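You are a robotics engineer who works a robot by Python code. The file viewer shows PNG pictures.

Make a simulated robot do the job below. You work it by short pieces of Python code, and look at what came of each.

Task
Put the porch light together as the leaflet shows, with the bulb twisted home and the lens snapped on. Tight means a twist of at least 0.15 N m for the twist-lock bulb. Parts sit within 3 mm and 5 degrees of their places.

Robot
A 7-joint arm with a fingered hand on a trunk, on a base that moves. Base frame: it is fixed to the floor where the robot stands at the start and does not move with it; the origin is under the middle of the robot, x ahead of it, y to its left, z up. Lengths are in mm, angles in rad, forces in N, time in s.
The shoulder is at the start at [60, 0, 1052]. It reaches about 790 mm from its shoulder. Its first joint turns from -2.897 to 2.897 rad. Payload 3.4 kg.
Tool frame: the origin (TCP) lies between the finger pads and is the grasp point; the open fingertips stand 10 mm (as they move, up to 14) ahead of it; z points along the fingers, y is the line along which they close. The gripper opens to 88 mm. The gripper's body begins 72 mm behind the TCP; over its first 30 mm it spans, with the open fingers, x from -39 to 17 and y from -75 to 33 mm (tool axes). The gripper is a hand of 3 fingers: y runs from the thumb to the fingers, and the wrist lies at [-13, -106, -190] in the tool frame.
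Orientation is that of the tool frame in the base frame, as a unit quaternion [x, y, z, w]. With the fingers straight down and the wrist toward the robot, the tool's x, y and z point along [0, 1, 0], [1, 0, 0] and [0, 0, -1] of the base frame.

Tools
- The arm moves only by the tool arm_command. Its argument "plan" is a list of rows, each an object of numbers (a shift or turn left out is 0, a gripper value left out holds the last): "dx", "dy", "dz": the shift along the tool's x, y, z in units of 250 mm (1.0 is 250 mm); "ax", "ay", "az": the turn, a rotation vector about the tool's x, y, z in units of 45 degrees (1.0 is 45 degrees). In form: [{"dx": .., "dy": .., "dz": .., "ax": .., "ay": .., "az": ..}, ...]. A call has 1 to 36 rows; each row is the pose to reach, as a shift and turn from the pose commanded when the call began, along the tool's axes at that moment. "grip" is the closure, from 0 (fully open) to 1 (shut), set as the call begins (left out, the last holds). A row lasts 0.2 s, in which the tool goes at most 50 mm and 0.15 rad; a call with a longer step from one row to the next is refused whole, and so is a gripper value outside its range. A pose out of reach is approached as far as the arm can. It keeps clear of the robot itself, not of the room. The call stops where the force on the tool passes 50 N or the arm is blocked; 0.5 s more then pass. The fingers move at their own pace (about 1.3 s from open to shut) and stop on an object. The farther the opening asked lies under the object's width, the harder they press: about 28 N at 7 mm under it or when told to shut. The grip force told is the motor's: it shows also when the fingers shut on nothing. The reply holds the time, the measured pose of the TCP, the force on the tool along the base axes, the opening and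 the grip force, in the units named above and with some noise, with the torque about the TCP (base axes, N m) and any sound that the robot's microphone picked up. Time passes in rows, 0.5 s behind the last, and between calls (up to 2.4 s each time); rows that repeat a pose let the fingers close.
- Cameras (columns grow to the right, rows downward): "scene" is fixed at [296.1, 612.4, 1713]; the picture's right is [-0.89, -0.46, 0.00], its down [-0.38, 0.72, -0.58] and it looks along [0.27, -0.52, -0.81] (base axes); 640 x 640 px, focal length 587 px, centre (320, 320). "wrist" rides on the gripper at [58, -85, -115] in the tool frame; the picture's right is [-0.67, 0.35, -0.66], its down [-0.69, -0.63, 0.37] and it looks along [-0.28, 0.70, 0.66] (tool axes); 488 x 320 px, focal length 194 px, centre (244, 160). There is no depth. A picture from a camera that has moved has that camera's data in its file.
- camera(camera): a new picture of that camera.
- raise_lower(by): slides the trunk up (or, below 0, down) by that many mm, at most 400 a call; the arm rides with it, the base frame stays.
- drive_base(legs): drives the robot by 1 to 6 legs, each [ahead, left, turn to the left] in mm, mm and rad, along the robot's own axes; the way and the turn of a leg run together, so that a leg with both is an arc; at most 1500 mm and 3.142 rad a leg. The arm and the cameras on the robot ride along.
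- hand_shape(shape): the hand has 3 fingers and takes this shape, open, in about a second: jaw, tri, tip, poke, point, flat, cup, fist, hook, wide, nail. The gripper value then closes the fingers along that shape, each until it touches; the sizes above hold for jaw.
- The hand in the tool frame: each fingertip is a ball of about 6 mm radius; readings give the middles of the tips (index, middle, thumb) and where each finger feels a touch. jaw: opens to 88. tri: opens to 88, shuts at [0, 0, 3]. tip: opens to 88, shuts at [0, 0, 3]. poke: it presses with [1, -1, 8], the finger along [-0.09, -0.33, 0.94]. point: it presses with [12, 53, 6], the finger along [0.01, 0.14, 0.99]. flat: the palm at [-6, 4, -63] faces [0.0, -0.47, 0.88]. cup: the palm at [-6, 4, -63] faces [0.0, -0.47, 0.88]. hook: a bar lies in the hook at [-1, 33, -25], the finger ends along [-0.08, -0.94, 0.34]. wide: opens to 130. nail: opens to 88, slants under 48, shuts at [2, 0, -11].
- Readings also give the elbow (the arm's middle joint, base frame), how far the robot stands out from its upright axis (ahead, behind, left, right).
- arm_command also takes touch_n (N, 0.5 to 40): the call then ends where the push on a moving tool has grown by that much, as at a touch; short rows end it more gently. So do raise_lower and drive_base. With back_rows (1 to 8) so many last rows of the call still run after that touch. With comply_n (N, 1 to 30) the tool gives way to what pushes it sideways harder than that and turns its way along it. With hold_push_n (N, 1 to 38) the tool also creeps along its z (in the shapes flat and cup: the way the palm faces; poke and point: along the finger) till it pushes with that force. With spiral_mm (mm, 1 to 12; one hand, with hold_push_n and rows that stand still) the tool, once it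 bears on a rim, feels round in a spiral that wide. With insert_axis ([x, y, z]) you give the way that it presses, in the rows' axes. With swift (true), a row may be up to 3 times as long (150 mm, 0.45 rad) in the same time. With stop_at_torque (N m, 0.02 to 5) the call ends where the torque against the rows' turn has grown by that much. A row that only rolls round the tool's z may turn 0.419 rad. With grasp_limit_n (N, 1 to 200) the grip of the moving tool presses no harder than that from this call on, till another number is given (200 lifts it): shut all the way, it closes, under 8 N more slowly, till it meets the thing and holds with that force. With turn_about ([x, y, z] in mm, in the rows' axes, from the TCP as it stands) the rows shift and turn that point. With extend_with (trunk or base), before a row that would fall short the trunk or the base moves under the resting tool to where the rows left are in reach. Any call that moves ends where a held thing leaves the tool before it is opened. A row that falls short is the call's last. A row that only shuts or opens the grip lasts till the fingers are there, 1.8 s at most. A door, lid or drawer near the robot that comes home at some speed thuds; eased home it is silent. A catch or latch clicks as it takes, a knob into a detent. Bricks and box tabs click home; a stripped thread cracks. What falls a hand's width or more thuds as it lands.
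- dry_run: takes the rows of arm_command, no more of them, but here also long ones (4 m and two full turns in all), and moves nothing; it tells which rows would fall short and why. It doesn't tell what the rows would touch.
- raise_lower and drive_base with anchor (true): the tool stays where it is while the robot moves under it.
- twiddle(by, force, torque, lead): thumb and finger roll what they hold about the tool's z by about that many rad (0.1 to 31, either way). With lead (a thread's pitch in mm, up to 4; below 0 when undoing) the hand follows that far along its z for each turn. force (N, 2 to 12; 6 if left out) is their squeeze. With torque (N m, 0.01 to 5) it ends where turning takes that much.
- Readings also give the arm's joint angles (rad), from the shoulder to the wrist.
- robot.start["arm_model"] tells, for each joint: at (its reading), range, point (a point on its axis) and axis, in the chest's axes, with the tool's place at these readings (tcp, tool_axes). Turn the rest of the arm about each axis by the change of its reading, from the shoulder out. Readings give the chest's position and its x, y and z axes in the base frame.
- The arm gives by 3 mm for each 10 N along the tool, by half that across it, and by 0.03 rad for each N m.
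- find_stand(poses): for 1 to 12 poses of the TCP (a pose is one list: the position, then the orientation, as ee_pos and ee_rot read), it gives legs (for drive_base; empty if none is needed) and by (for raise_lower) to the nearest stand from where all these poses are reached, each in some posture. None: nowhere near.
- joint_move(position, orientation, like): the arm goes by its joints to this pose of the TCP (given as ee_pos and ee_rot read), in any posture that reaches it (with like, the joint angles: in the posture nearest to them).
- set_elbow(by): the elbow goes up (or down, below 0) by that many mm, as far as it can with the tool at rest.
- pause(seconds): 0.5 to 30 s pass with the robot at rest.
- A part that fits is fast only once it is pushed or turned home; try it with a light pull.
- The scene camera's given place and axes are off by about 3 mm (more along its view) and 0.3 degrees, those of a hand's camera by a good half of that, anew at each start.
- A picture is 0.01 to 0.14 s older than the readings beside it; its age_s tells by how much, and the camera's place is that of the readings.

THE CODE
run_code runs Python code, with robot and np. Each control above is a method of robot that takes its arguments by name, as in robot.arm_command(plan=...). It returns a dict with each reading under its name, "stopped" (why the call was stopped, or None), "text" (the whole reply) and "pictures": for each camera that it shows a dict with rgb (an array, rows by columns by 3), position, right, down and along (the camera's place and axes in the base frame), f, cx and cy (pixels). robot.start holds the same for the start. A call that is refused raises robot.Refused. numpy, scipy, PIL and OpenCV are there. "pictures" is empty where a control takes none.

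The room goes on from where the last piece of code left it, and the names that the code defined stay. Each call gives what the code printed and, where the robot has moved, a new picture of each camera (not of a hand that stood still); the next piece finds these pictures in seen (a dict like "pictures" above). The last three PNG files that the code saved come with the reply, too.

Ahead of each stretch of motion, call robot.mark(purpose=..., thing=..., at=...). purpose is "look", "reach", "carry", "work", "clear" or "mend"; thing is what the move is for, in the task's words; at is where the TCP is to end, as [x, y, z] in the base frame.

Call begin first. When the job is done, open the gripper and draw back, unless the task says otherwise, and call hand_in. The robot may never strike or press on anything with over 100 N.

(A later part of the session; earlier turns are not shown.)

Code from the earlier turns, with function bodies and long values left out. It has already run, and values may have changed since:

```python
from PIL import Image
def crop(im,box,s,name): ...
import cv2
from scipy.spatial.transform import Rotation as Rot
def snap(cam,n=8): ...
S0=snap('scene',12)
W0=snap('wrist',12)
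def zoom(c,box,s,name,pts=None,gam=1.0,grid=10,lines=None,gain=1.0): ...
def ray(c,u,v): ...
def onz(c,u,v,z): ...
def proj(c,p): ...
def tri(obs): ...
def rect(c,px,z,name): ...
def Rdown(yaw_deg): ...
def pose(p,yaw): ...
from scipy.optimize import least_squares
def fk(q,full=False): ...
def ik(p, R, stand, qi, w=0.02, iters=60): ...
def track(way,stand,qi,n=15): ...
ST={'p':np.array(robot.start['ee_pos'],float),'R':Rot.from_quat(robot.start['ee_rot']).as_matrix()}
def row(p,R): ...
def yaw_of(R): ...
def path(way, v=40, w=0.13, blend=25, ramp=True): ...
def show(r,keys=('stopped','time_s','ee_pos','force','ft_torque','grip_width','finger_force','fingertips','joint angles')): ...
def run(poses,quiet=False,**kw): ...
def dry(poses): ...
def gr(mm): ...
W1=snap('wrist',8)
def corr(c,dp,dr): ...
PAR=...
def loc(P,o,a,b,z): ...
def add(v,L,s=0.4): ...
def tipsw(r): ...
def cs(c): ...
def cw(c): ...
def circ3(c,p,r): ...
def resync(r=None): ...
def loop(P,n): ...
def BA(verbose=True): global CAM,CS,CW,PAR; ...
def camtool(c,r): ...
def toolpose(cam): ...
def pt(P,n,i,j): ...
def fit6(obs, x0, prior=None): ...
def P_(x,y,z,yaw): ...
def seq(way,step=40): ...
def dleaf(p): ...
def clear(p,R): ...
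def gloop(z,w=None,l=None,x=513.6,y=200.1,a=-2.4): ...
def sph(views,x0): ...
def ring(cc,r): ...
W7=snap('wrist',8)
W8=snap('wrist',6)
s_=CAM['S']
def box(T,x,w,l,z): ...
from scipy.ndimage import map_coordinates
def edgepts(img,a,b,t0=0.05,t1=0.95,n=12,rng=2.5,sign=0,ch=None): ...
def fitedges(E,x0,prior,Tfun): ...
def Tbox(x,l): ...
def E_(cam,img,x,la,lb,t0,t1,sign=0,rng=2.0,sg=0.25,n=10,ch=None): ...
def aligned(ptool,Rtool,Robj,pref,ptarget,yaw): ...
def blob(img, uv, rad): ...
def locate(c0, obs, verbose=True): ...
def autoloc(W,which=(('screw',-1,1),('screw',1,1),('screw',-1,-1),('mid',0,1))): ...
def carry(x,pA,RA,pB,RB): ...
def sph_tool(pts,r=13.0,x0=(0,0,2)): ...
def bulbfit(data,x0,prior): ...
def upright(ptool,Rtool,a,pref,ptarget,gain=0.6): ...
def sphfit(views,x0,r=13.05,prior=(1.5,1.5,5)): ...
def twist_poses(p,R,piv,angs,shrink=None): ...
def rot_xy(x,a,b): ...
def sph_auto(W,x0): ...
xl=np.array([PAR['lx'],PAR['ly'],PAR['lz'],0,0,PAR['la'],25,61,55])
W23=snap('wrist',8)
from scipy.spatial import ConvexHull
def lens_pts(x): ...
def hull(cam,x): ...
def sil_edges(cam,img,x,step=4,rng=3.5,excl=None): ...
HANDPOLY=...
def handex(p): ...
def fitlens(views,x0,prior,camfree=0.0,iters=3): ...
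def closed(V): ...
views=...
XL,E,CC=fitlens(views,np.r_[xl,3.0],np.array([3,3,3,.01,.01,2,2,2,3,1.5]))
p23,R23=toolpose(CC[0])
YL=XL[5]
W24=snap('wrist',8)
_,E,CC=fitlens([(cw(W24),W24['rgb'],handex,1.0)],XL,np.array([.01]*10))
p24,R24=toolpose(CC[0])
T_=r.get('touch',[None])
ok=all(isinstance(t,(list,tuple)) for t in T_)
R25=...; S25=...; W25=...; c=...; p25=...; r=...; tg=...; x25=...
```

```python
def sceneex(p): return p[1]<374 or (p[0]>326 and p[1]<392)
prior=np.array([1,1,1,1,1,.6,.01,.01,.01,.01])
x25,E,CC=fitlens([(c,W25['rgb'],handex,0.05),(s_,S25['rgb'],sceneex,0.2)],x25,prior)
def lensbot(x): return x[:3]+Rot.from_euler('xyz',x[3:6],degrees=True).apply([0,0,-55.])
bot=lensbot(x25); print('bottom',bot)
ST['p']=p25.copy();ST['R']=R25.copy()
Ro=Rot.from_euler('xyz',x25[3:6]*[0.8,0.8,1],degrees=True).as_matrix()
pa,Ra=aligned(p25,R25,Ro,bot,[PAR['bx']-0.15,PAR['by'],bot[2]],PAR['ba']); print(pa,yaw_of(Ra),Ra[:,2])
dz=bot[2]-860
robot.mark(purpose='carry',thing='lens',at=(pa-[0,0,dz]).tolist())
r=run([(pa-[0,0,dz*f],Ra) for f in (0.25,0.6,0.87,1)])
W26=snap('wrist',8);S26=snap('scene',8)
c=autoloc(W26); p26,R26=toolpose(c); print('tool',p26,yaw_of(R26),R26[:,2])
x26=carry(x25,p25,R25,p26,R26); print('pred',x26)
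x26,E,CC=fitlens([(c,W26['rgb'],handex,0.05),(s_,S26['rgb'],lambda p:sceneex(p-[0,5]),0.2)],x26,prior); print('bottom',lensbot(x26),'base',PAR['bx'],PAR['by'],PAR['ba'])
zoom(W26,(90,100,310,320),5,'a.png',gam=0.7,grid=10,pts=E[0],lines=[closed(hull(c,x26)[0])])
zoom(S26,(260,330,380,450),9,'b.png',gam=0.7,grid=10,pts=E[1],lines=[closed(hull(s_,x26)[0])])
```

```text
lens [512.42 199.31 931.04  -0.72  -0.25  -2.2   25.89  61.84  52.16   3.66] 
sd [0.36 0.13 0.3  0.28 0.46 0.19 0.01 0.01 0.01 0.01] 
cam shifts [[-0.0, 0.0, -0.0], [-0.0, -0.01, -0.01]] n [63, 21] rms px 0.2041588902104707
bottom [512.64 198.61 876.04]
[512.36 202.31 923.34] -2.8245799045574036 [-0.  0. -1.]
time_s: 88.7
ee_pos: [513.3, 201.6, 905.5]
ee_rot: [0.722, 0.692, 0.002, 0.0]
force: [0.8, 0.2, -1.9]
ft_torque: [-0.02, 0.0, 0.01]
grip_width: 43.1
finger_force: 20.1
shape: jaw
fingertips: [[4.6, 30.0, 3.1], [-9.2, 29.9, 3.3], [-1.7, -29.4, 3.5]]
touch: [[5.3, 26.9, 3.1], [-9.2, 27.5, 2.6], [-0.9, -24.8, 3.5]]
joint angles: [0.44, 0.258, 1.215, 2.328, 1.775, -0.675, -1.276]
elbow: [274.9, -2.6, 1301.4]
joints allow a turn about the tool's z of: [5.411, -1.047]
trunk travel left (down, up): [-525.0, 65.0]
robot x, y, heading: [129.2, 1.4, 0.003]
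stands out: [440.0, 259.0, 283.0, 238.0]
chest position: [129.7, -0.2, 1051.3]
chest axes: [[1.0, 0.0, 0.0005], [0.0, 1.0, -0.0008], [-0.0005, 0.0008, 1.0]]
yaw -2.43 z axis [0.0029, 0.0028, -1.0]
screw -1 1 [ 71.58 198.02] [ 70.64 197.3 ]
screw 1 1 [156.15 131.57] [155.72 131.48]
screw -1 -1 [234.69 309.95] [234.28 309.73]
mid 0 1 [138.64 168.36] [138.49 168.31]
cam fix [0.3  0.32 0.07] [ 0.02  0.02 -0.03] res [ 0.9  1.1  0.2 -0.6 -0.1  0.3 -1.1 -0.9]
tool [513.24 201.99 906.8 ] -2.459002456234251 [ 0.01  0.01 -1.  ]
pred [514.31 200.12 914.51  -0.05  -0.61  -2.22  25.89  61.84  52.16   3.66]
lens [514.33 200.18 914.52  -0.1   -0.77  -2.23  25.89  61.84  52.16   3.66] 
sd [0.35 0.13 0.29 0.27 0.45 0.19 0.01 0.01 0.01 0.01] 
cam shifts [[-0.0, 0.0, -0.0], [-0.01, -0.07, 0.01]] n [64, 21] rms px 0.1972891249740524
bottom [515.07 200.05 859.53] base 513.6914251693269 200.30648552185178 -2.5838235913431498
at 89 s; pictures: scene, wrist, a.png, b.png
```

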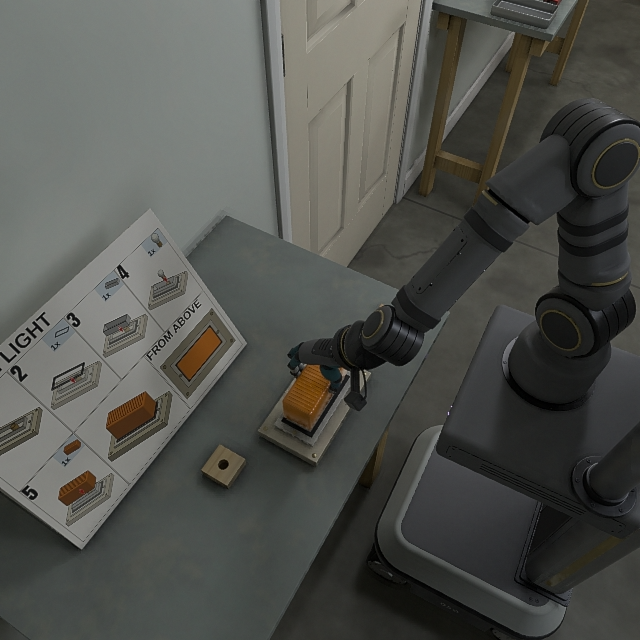

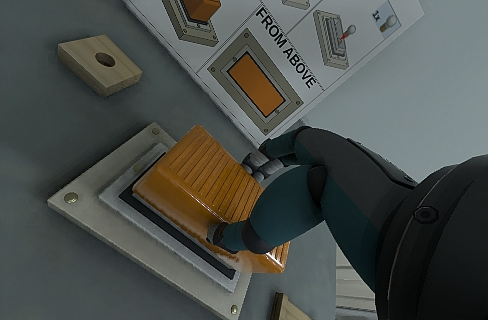

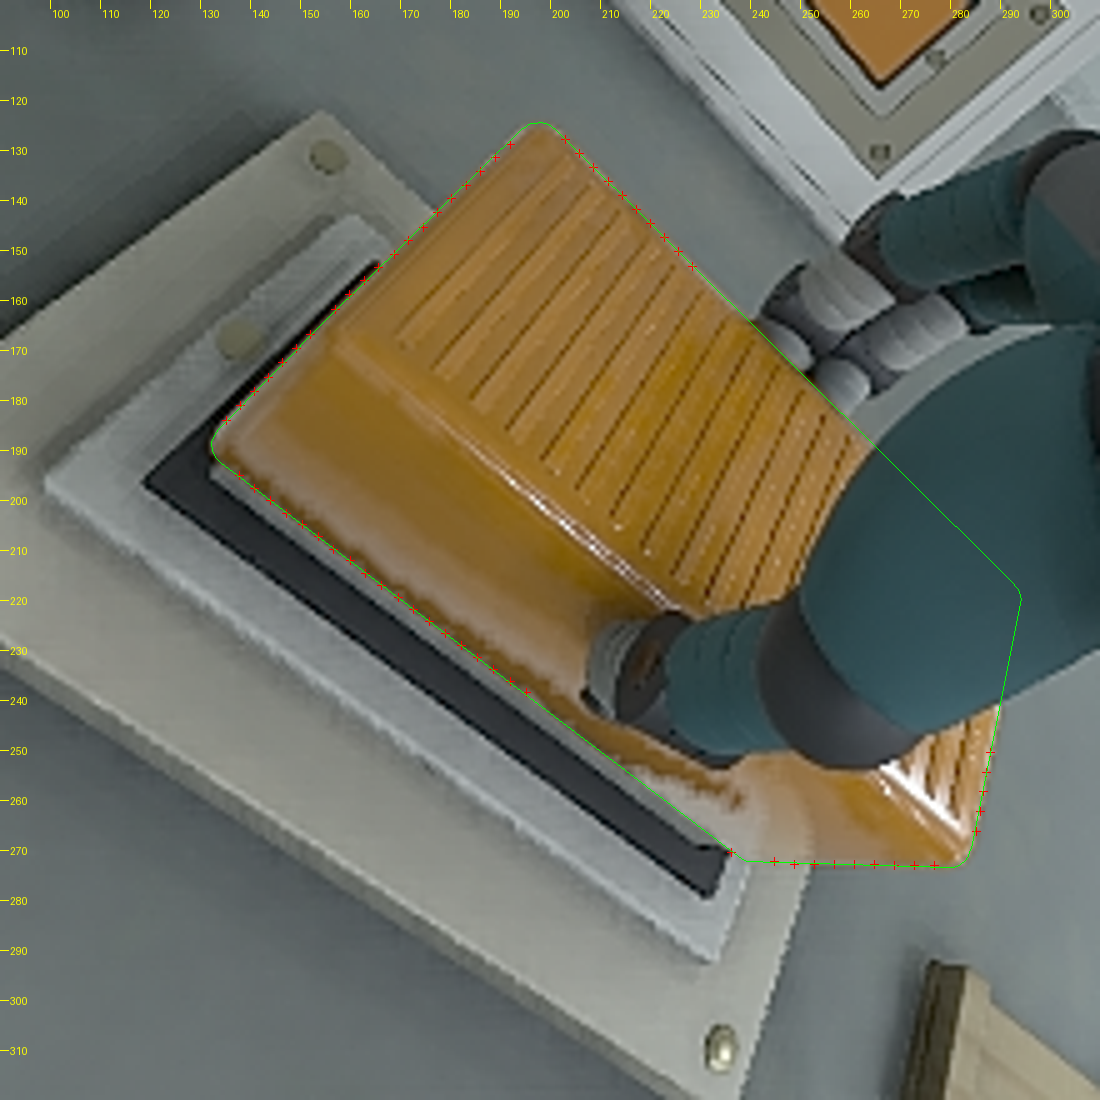

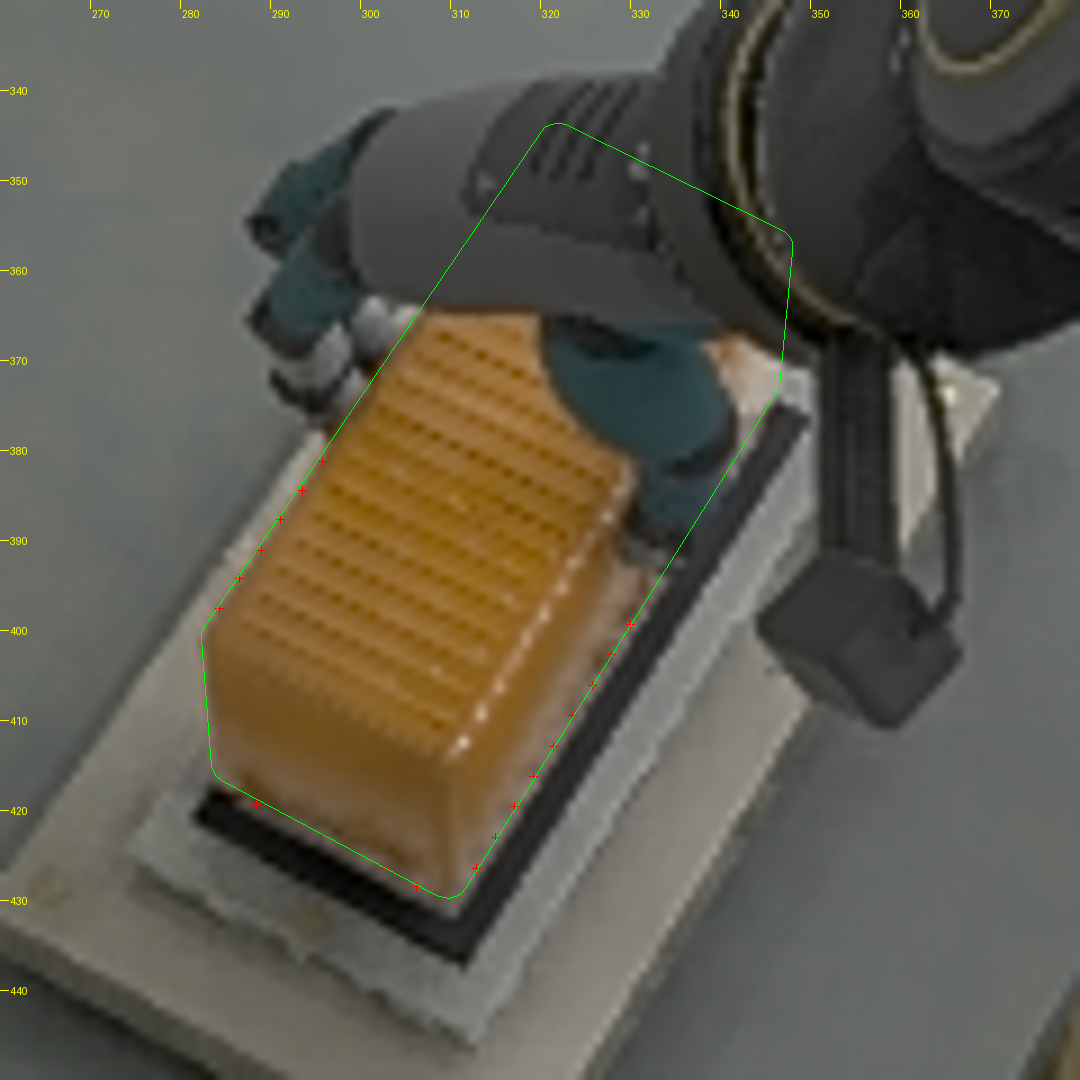

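```python
bot=lensbot(x26)
ST['p']=p26.copy();ST['R']=R26.copy()
Ro=Rot.from_euler('xyz',x26[3:6]*[0.5,0.5,1],degrees=True).as_matrix()
pa,Ra=aligned(p26,R26,Ro,bot,[PAR['bx']+0.1,PAR['by'],bot[2]],PAR['ba']+0.1); print(pa,yaw_of(Ra),Ra[:,2])
robot.mark(purpose='carry',thing='lens',at=(pa-[0,0,12.5]).tolist())
r=run([(pa-[0,0,d],Ra) for d in (0.5,2,4,6,8,10,12,14,16)],touch_n=8)
def lenscheck(prev,pp,Rp):
    W=snap('wrist',8);S=snap('scene',8)
    c=autoloc(W,(('screw',-1,1),('screw',1,1),('screw',-1,-1))); p,R=toolpose(c); print('tool',p,yaw_of(R),R[:,2])
    x=carry(prev,pp,Rp,p,R); print('pred',x)
    x,E,CC=fitlens([(c,W['rgb'],handex,0.05),(s_,S['rgb'],lambda q:sceneex(q-[0,9]),0.2)],x,np.array([1,1,2,1,1,.6,.01,.01,.01,.01])); print('bottom',lensbot(x),'base',PAR['bx'],PAR['by'],PAR['ba'])
    zoom(W,(90,100,310,320),5,'a.png',gam=0.7,grid=10,pts=E[0])
    zoom(S,(260,330,380,450),9,'b.png',gam=0.7,grid=10,pts=E[1])
    return x,p,R,W,S
x27,p27,R27,W27,S27=lenscheck(x26,p26,R26)
```

```text
[512.29 202.2  906.81] -2.7118920537192412 [-0.    0.01 -1.  ]
time_s: 91.1
ee_pos: [512.4, 202.7, 896.6]
ee_rot: [0.726, 0.688, 0.0, -0.005]
force: [-0.4, 1.5, 1.6]
ft_torque: [-0.02, -0.03, 0.01]
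grip_width: 42.7
finger_force: 20.2
shape: jaw
fingertips: [[4.6, 30.0, 3.1], [-9.2, 29.9, 3.3], [-1.3, -28.9, 1.9]]
touch: [[4.9, 26.9, 3.3], [-8.7, 27.2, 2.8], [-0.9, -25.7, 1.3]]
joint angles: [0.391, 0.309, 1.169, 2.328, 1.721, -0.7, -1.225]
elbow: [284.9, -6.9, 1297.6]
joints allow a turn about the tool's z of: [5.411, -1.047]
trunk travel left (down, up): [-525.0, 65.0]
robot x, y, heading: [129.2, 1.4, 0.003]
stands out: [439.0, 259.0, 284.0, 238.0]
chest position: [129.6, -0.2, 1051.2]
chest axes: [[1.0, 0.0, 0.0006], [0.0, 1.0, -0.0007], [-0.0006, 0.0007, 1.0]]
heard: snap
stopped in row 9: the force on the tool changed by as much as was asked; the commanded pose now lies on the row's line, as far along as the tool got
yaw -3.08 z axis [-0.0069, 0.0073, -1.0]
screw -1 1 [ 74.4  195.01] [ 73.97 193.61]
screw 1 1 [160.22 126.34] [160.04 126.29]
screw -1 -1 [243.   309.21] [242.36 308.88]
cam fix [ 0.44  0.67 -0.22] [ 0.09 -0.01 -0.09] res [ 0.2  1.3 -0.1 -1.3 -0.  -0.3]
tool [512.42 202.27 896.39] -2.9592530214360564 [-0.01  0.01 -1.  ]
pred [513.59 200.43 904.09   0.03  -0.07  -2.73  25.89  61.84  52.16   3.66]
lens [513.94 200.22 904.18  -0.21   0.56  -2.66  25.89  61.84  52.16   3.66] 
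sd [0.39 0.13 0.31 0.28 0.52 0.2  0.01 0.01 0.01 0.01] 
cam shifts [[-0.01, -0.0, -0.0], [0.06, -0.12, 0.02]] n [63, 16] rms px 0.17090535653055589
bottom [513.39 200.05 849.18] base 513.6914251693269 200.30648552185178 -2.5838235913431498
at 91 s; pictures: scene, wrist, a.png, b.png
```

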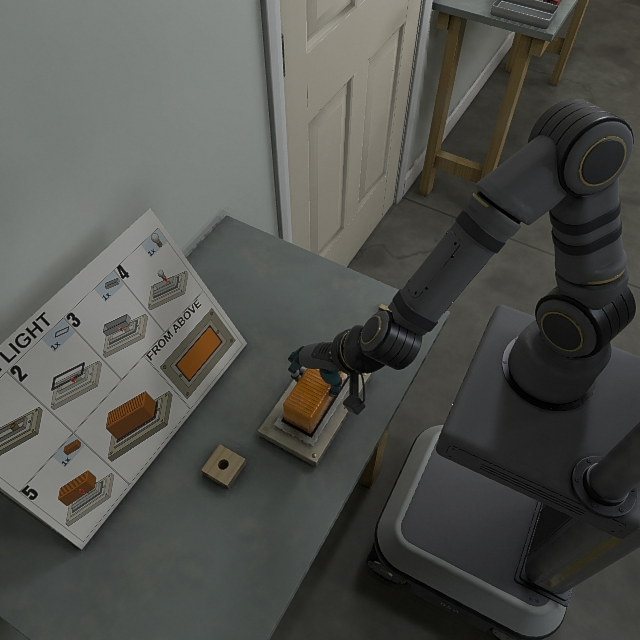

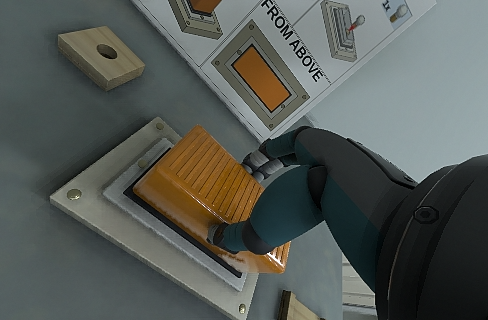

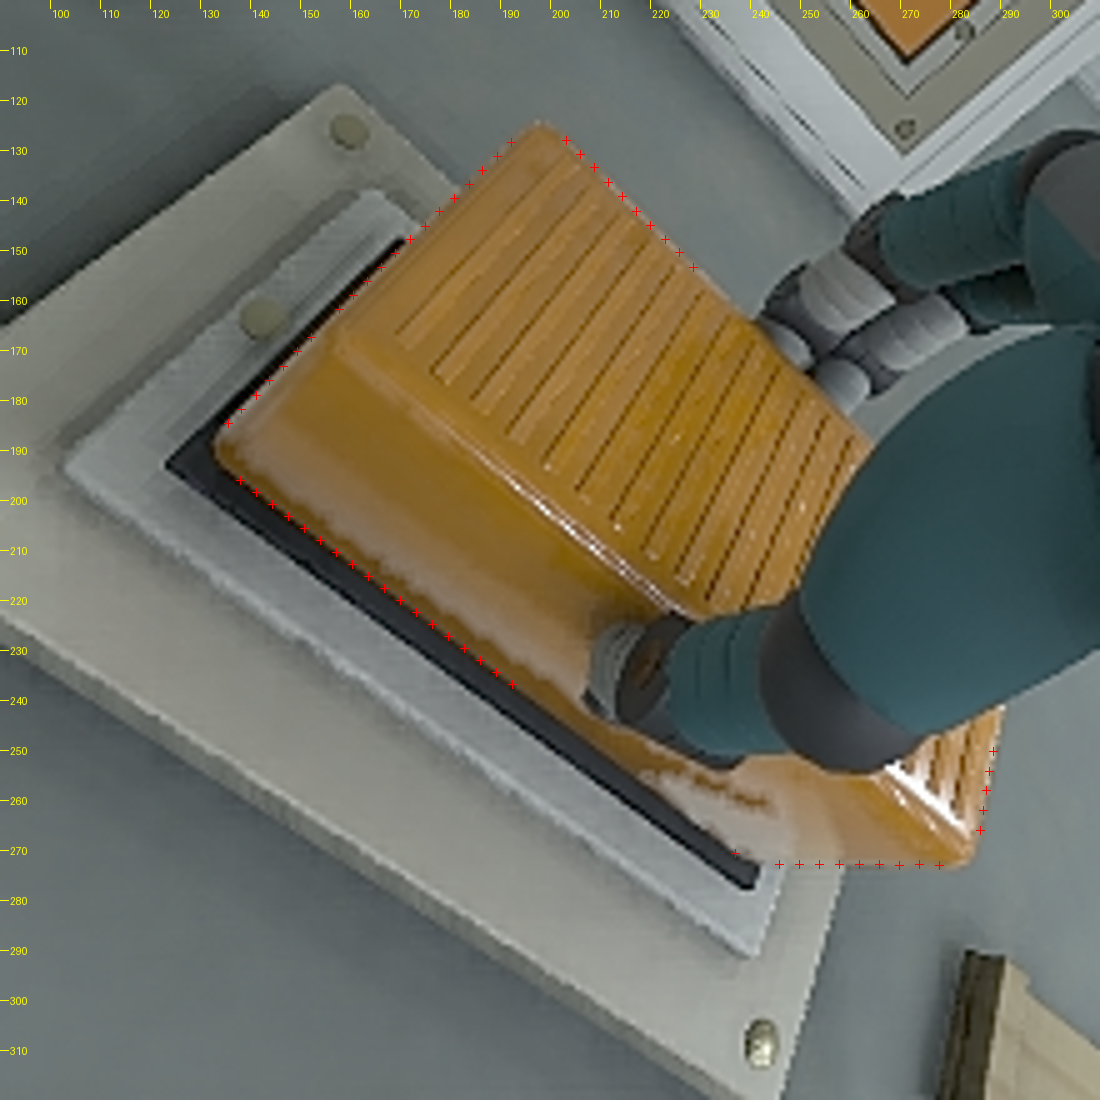

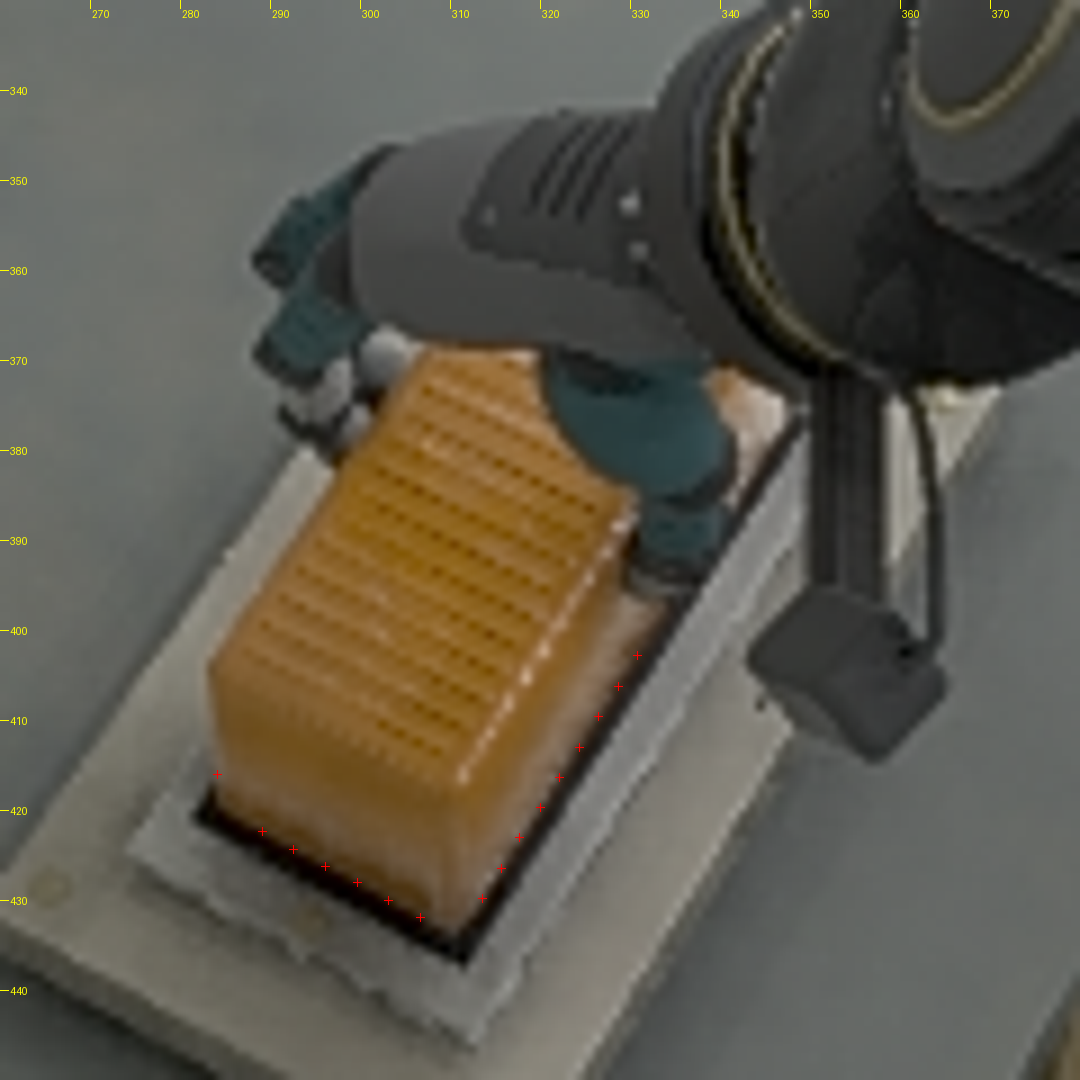

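```python
ST['p']=p27.copy();ST['R']=R27.copy()
robot.mark(purpose='work',thing='lens',at=p27.tolist())
r=run([(p27-[0,0,d],R27) for d in (1.5,3,4.5,4.5)])
x28,p28,R28,W28,S28=lenscheck(x27,p27,R27)
r=run([(p27+[0,0,d],R27) for d in (0,2,3,3)])
x29,p29,R29,W29,S29=lenscheck(x27,p27,R27)
```

```text
time_s: 91.9
ee_pos: [513.0, 202.9, 895.8]
ee_rot: [0.725, 0.689, 0.002, -0.005]
force: [-0.7, -0.5, 11.6]
ft_torque: [-0.04, -0.04, -0.02]
grip_width: 42.7
finger_force: 20.0
shape: jaw
fingertips: [[4.6, 30.0, 3.1], [-9.2, 29.9, 3.3], [-1.3, -28.9, 1.9]]
touch: [[5.3, 26.4, 3.3], [-9.1, 27.3, 2.5], [-1.6, -25.5, 2.7]]
joint angles: [0.38, 0.318, 1.161, 2.327, 1.705, -0.705, -1.213]
elbow: [288.0, -5.9, 1293.9]
joints allow a turn about the tool's z of: [5.411, -0.698]
trunk travel left (down, up): [-525.0, 65.0]
robot x, y, heading: [129.2, 1.4, 0.003]
stands out: [439.0, 259.0, 284.0, 238.0]
chest position: [130.0, 1.5, 1051.7]
chest axes: [[1.0, 0.0, 0.0012], [0.0, 1.0, -0.0004], [-0.0012, 0.0004, 1.0]]
yaw -2.92 z axis [-0.004, 0.01, -0.9999]
screw -1 1 [ 71.74 196.21] [ 73.78 193.72]
screw 1 1 [159.14 126.83] [160.15 126.26]
screw -1 -1 [242.46 311.43] [243.13 309.51]
cam fix [-0.41  1.25 -0.92] [ 0.03 -0.06 -0.03] res [ 0.1  1.3  0.1 -1.4 -0.4 -0.1]
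tool [512.64 202.37 895.5 ] -2.9366923605569215 [-0.    0.01 -1.  ]
pred [514.13 200.32 903.29  -0.18   0.4   -2.64  25.89  61.84  52.16   3.66]
lens [514.06 200.25 904.37  -0.04   0.66  -2.6   25.89  61.84  52.16   3.66] 
sd [0.38 0.13 0.31 0.26 0.49 0.19 0.01 0.01 0.01 0.01] 
cam shifts [[-0.01, -0.0, -0.0], [0.03, -0.15, 0.02]] n [65, 16] rms px 0.1770766761140241
bottom [513.43 200.24 849.37] base 513.6914251693269 200.30648552185178 -2.5838235913431498
time_s: 92.8
ee_pos: [512.4, 202.6, 896.2]
ee_rot: [0.725, 0.689, 0.0, -0.004]
force: [4.0, -0.3, -4.7]
ft_torque: [0.0, -0.09, 0.04]
grip_width: 42.7
finger_force: 19.8
shape: jaw
fingertips: [[4.6, 30.0, 3.1], [-8.6, 29.9, 2.2], [-1.2, -28.2, 1.9]]
touch: [[5.2, 27.3, 2.8], [-9.1, 27.0, 2.4], [-0.9, -24.9, 2.7]]
joint angles: [0.394, 0.298, 1.175, 2.33, 1.731, -0.696, -1.23]
elbow: [285.8, -4.9, 1296.9]
joints allow a turn about the tool's z of: [5.411, -1.047]
trunk travel left (down, up): [-525.0, 65.0]
robot x, y, heading: [129.2, 1.4, 0.003]
stands out: [439.0, 259.0, 284.0, 238.0]
chest position: [130.9, 0.6, 1050.7]
chest axes: [[1.0, -0.0001, -0.0001], [0.0001, 1.0, -0.0009], [0.0001, 0.0009, 1.0]]
yaw -2.92 z axis [-0.0055, 0.0058, -1.0]
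screw -1 1 [ 73.49 194.29] [ 74.15 193.54]
screw 1 1 [159.98 125.58] [160.   126.22]
screw -1 -1 [242.7  309.13] [241.98 308.54]
cam fix [ 0.52  0.15 -1.11] [ 0.08 -0.01 -0.06] res [-0.1  1.1  0.1 -1.4  0.1 -0.2]
tool [512.41 202.25 896.67] -2.951478586771651 [-0.01  0.01 -1.  ]
pred [513.94 200.21 904.46  -0.26   0.7   -2.65  25.89  61.84  52.16   3.66]
lens [514.04 200.42 904.07  -0.22   0.55  -2.66  25.89  61.84  52.16   3.66] 
sd [0.38 0.13 0.32 0.29 0.5  0.21 0.01 0.01 0.01 0.01] 
cam shifts [[-0.01, -0.0, -0.0], [0.03, -0.1, 0.02]] n [62, 16] rms px 0.19262900510228473
bottom [513.51 200.23 849.07] base 513.6914251693269 200.30648552185178 -2.5838235913431498
at 93 s; pictures: scene, wrist, a.png, b.png
```

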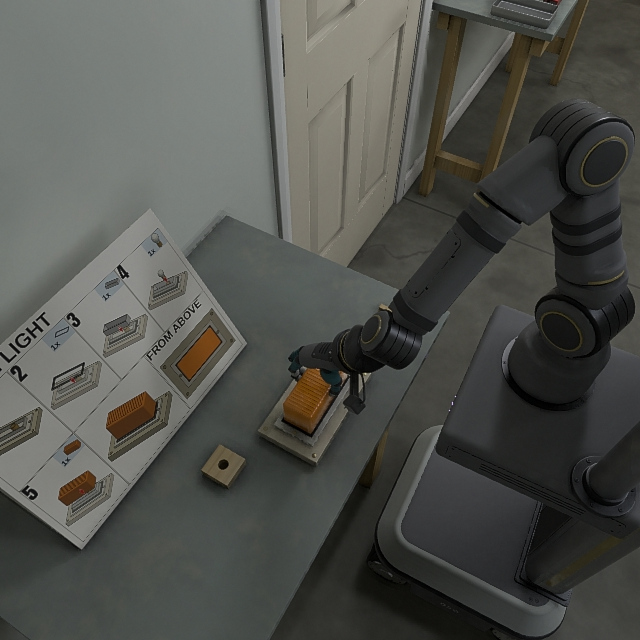

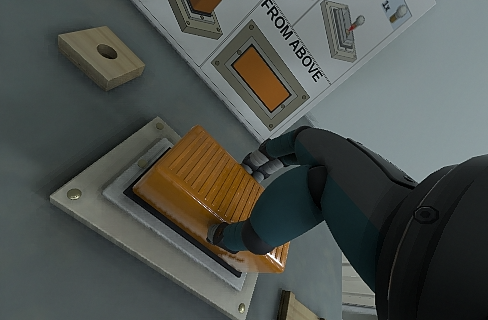

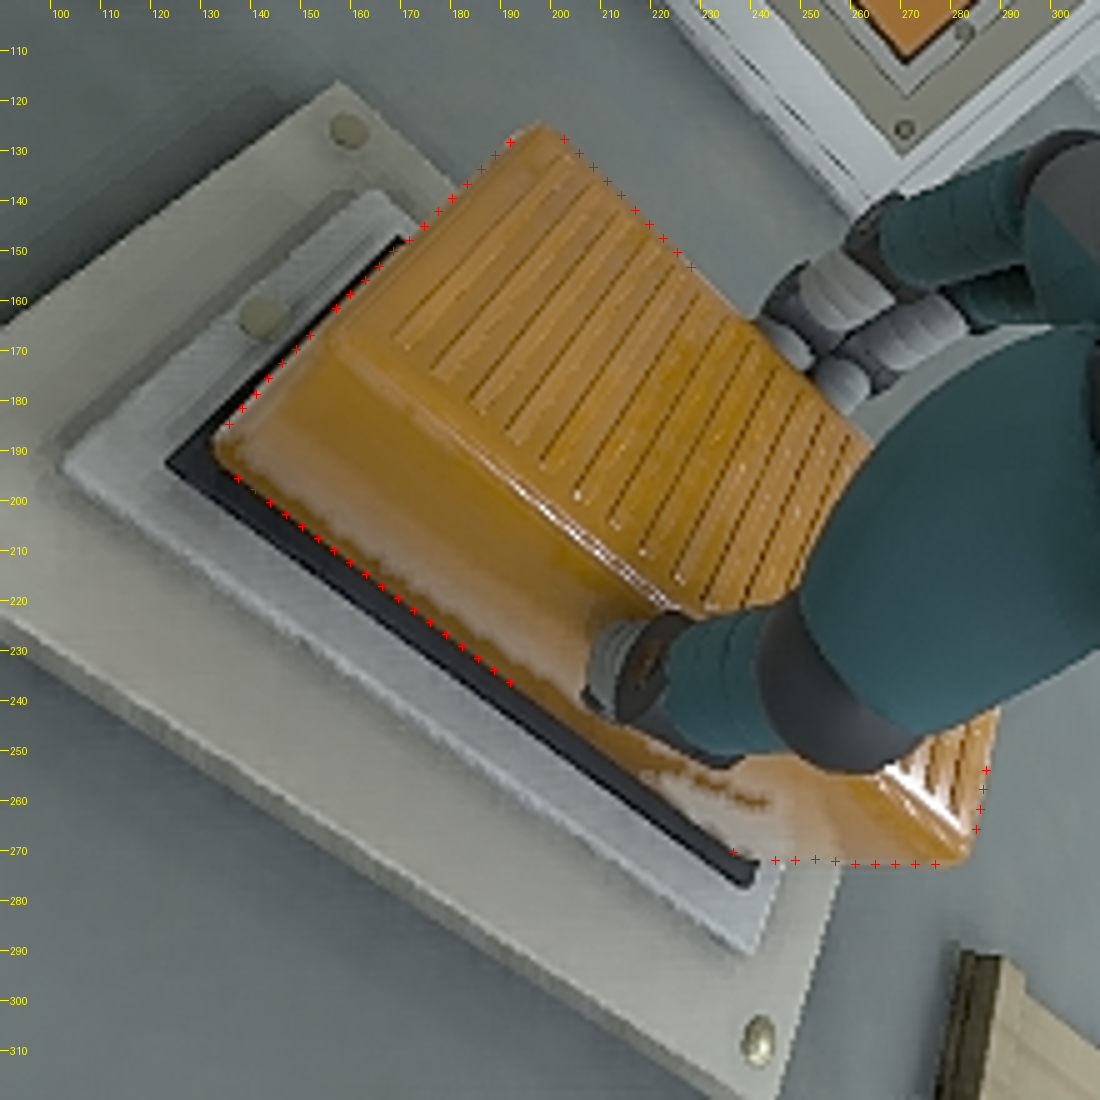

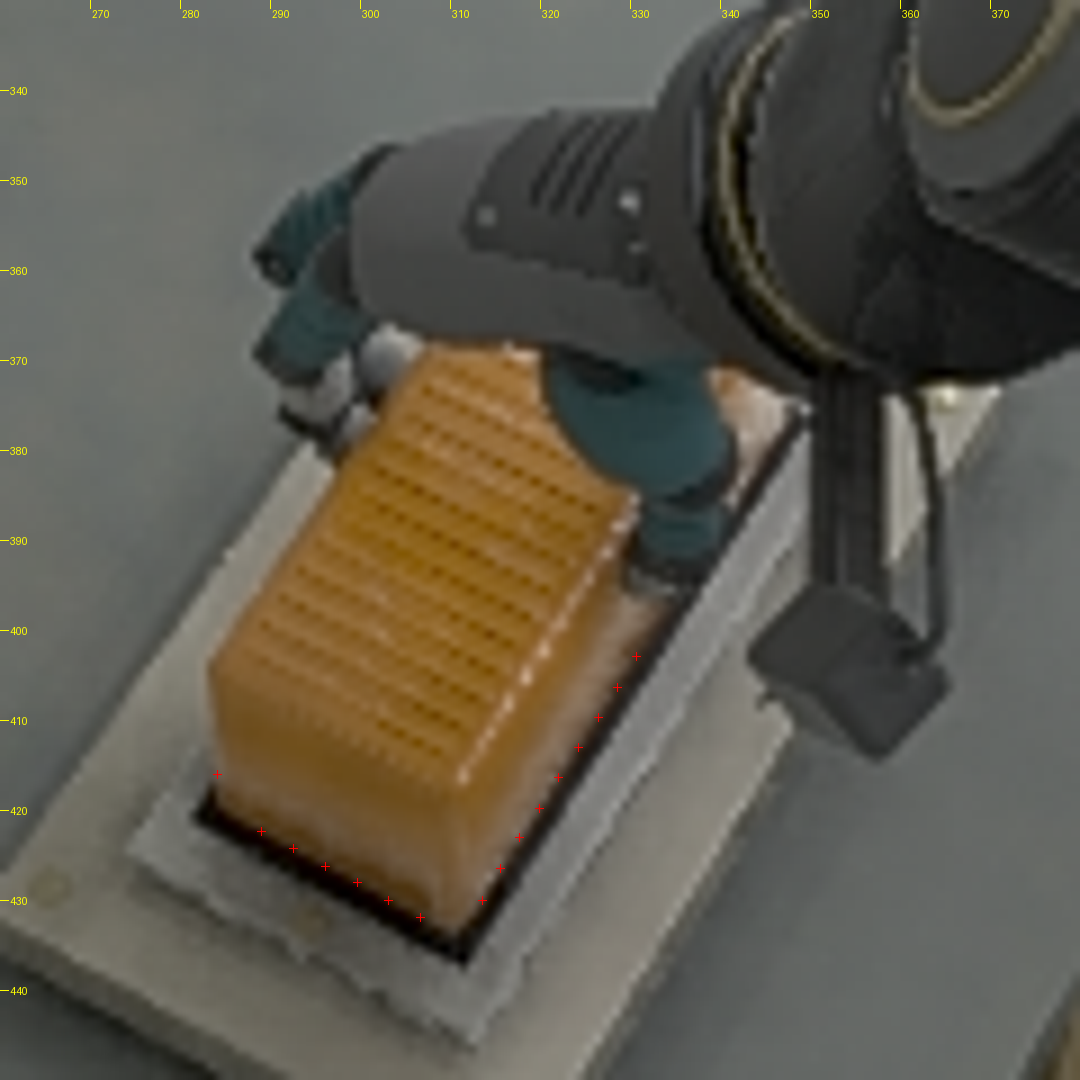

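```python
tg=np.array([500,110,1020.])
robot.mark(purpose='clear',thing='lens',at=tg.tolist())
r=run([(p27,R27)],grip=gr(72),quiet=True); print(r['grip_width'],r['force'])
ps=path([((p27[0],p27[1],955),-2.8),(tg,-2.8)],v=36,blend=25)
d=robot.dry_run(plan=[row(*x) for x in ps])['text']; print(d)
if not d.startswith('every row'):
    ps=path([((p27[0],p27[1],1010),-2.8)],v=36)
r=run(ps,grip=0.0)
SF=snap('scene',10);WF=snap('wrist',6)
xf,E,CC=fitlens([(s_,SF['rgb'],None,0.05)],x27,np.array([2,2,2,1,1,1,.01,.01,.01,.01]))
zoom(SF,(250,330,385,475),7.5,'a.png',gam=0.8,grid=10)
zoom(WF,(40,80,260,320),4.5,'b.png',gam=0.8,grid=20)
a=S0['rgb'];b=SF['rgb']*a.mean()/SF['rgb'].mean()
Image.fromarray(np.clip(np.abs(a-b)*4,0,255).astype(np.uint8)).resize((960,960)).save('c.png')
```

```text
51.2 [1.0, -0.6, 0.6]
every row is in reach
fingertips at the last pose, as now bent (base frame): [[539.0, 113.0, 1014.0], [538.0, 98.0, 1015.0], [463.0, 111.0, 1015.0]]
time_s: 96.4
ee_pos: [499.2, 111.6, 1019.0]
ee_rot: [0.725, 0.689, 0.0, 0.0]
force: [-0.3, 1.0, 0.3]
ft_torque: [0.02, 0.01, -0.02]
grip_width: 87.9
finger_force: 0.0
shape: jaw
fingertips: [[4.4, 49.3, 2.0], [-9.8, 48.9, 2.9], [-0.1, -50.1, 1.2]]
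joint angles: [-0.082, -0.426, 0.325, 2.395, 2.88, -0.583, -2.494]
elbow: [110.6, 6.1, 1302.6]
joints allow a turn about the tool's z of: [5.585, -0.349]
trunk travel left (down, up): [-525.0, 65.0]
robot x, y, heading: [129.2, 1.4, 0.003]
stands out: [432.0, 259.0, 238.0, 238.0]
chest position: [130.0, 0.9, 1051.7]
chest axes: [[1.0, 0.0, 0.0007], [0.0, 1.0, -0.0007], [-0.0007, 0.0007, 1.0]]
yaw -2.92 z axis [0.0, 0.0, -1.0]
lens [513.85 201.02 904.78  -0.29   0.57  -2.75  25.89  61.84  52.16   3.66] 
sd [0.83 0.98 1.76 0.95 0.91 0.48 0.01 0.01 0.01 0.01] 
cam shifts [[0.0, -0.0, 0.0]] n [29] rms px 0.17341845152101512
at 96 s; pictures: scene, wrist, a.png, b.png, c.png
```

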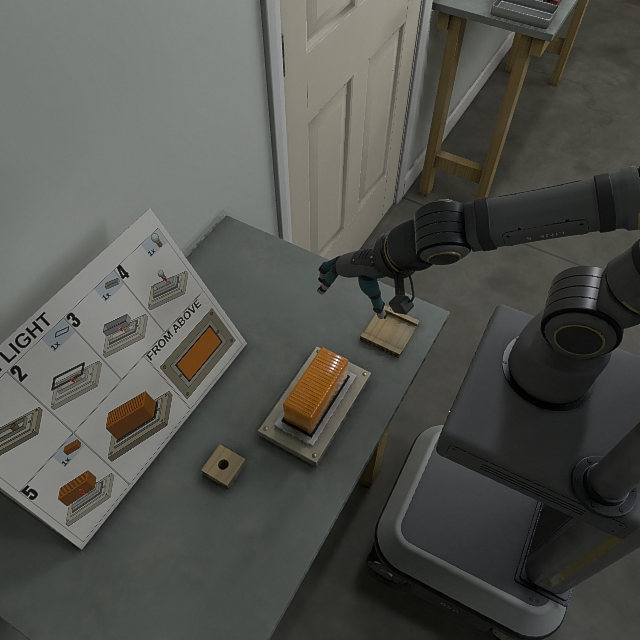

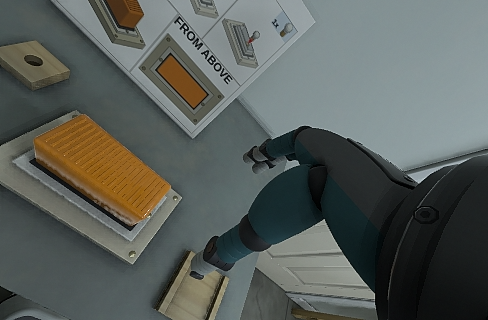

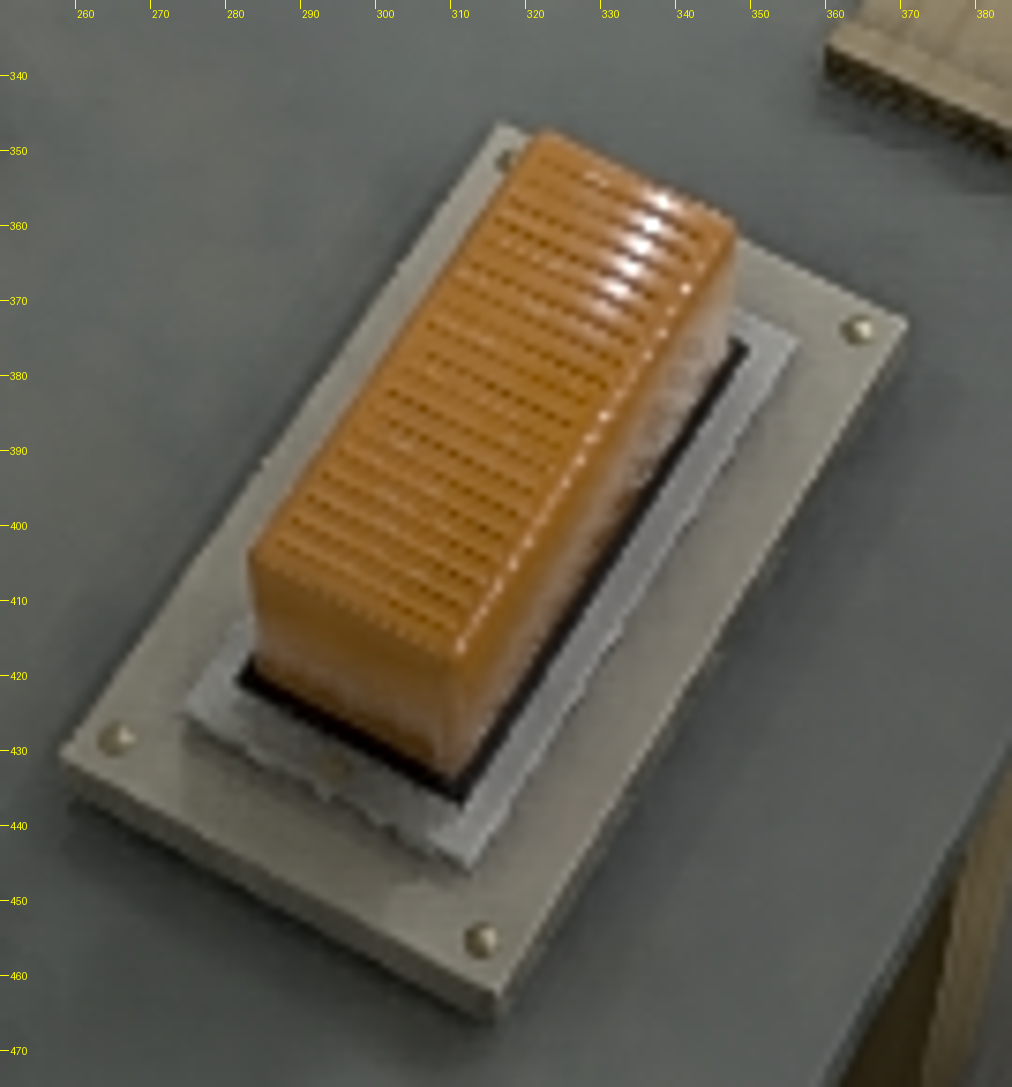

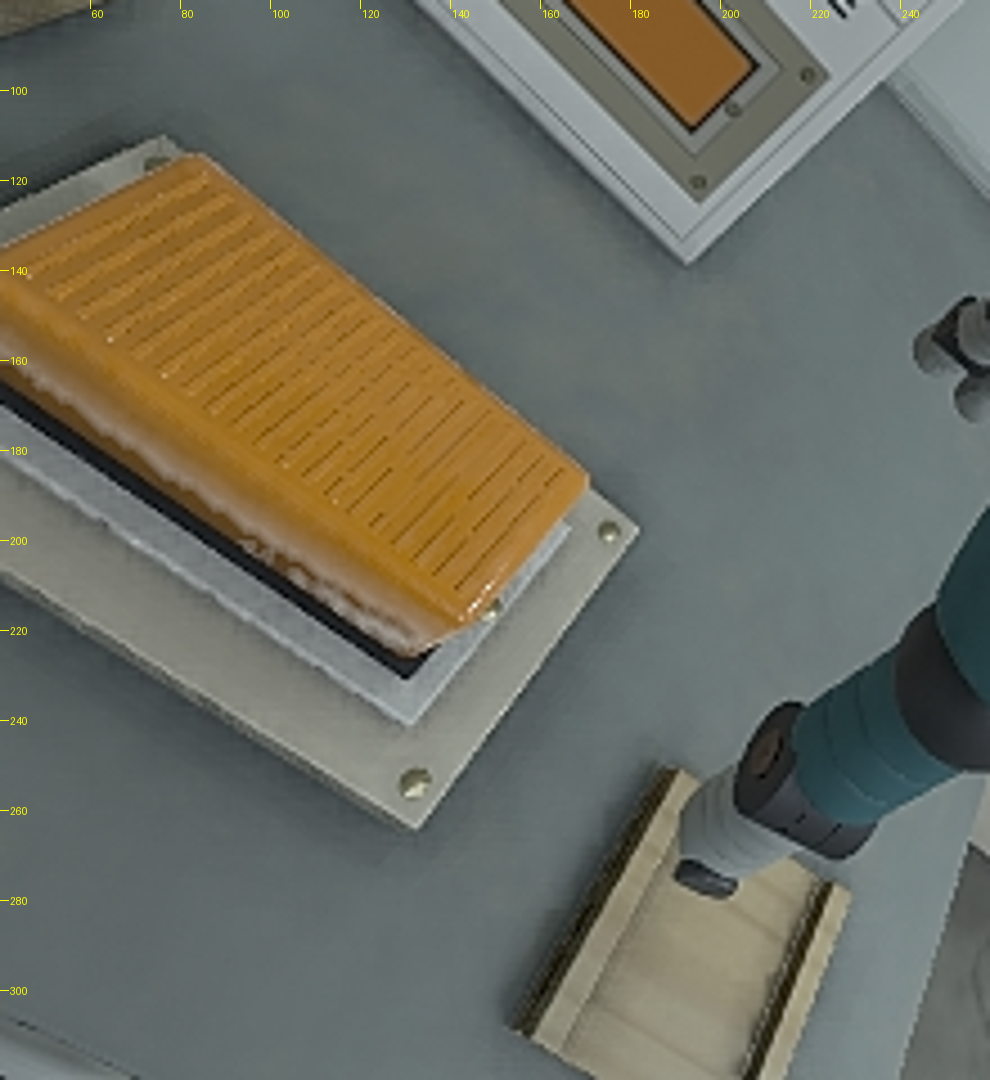

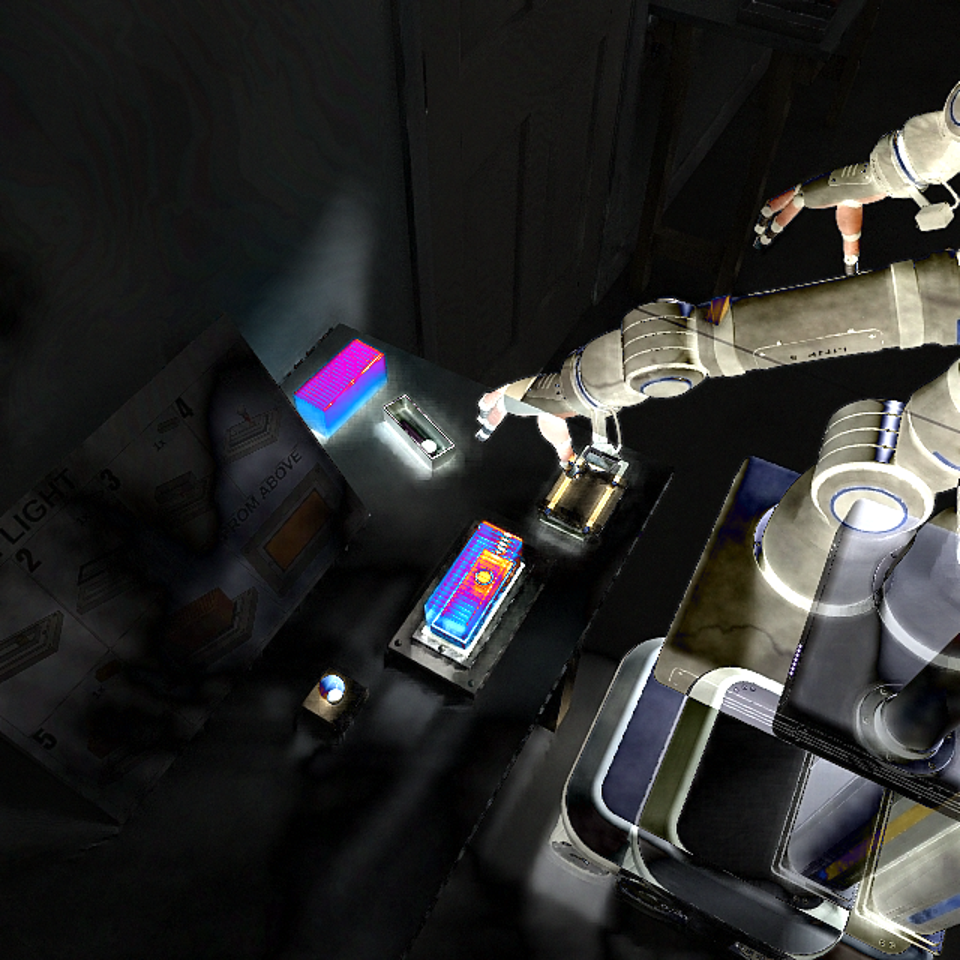

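Request:
hand_in()

```text
Handed in.
```

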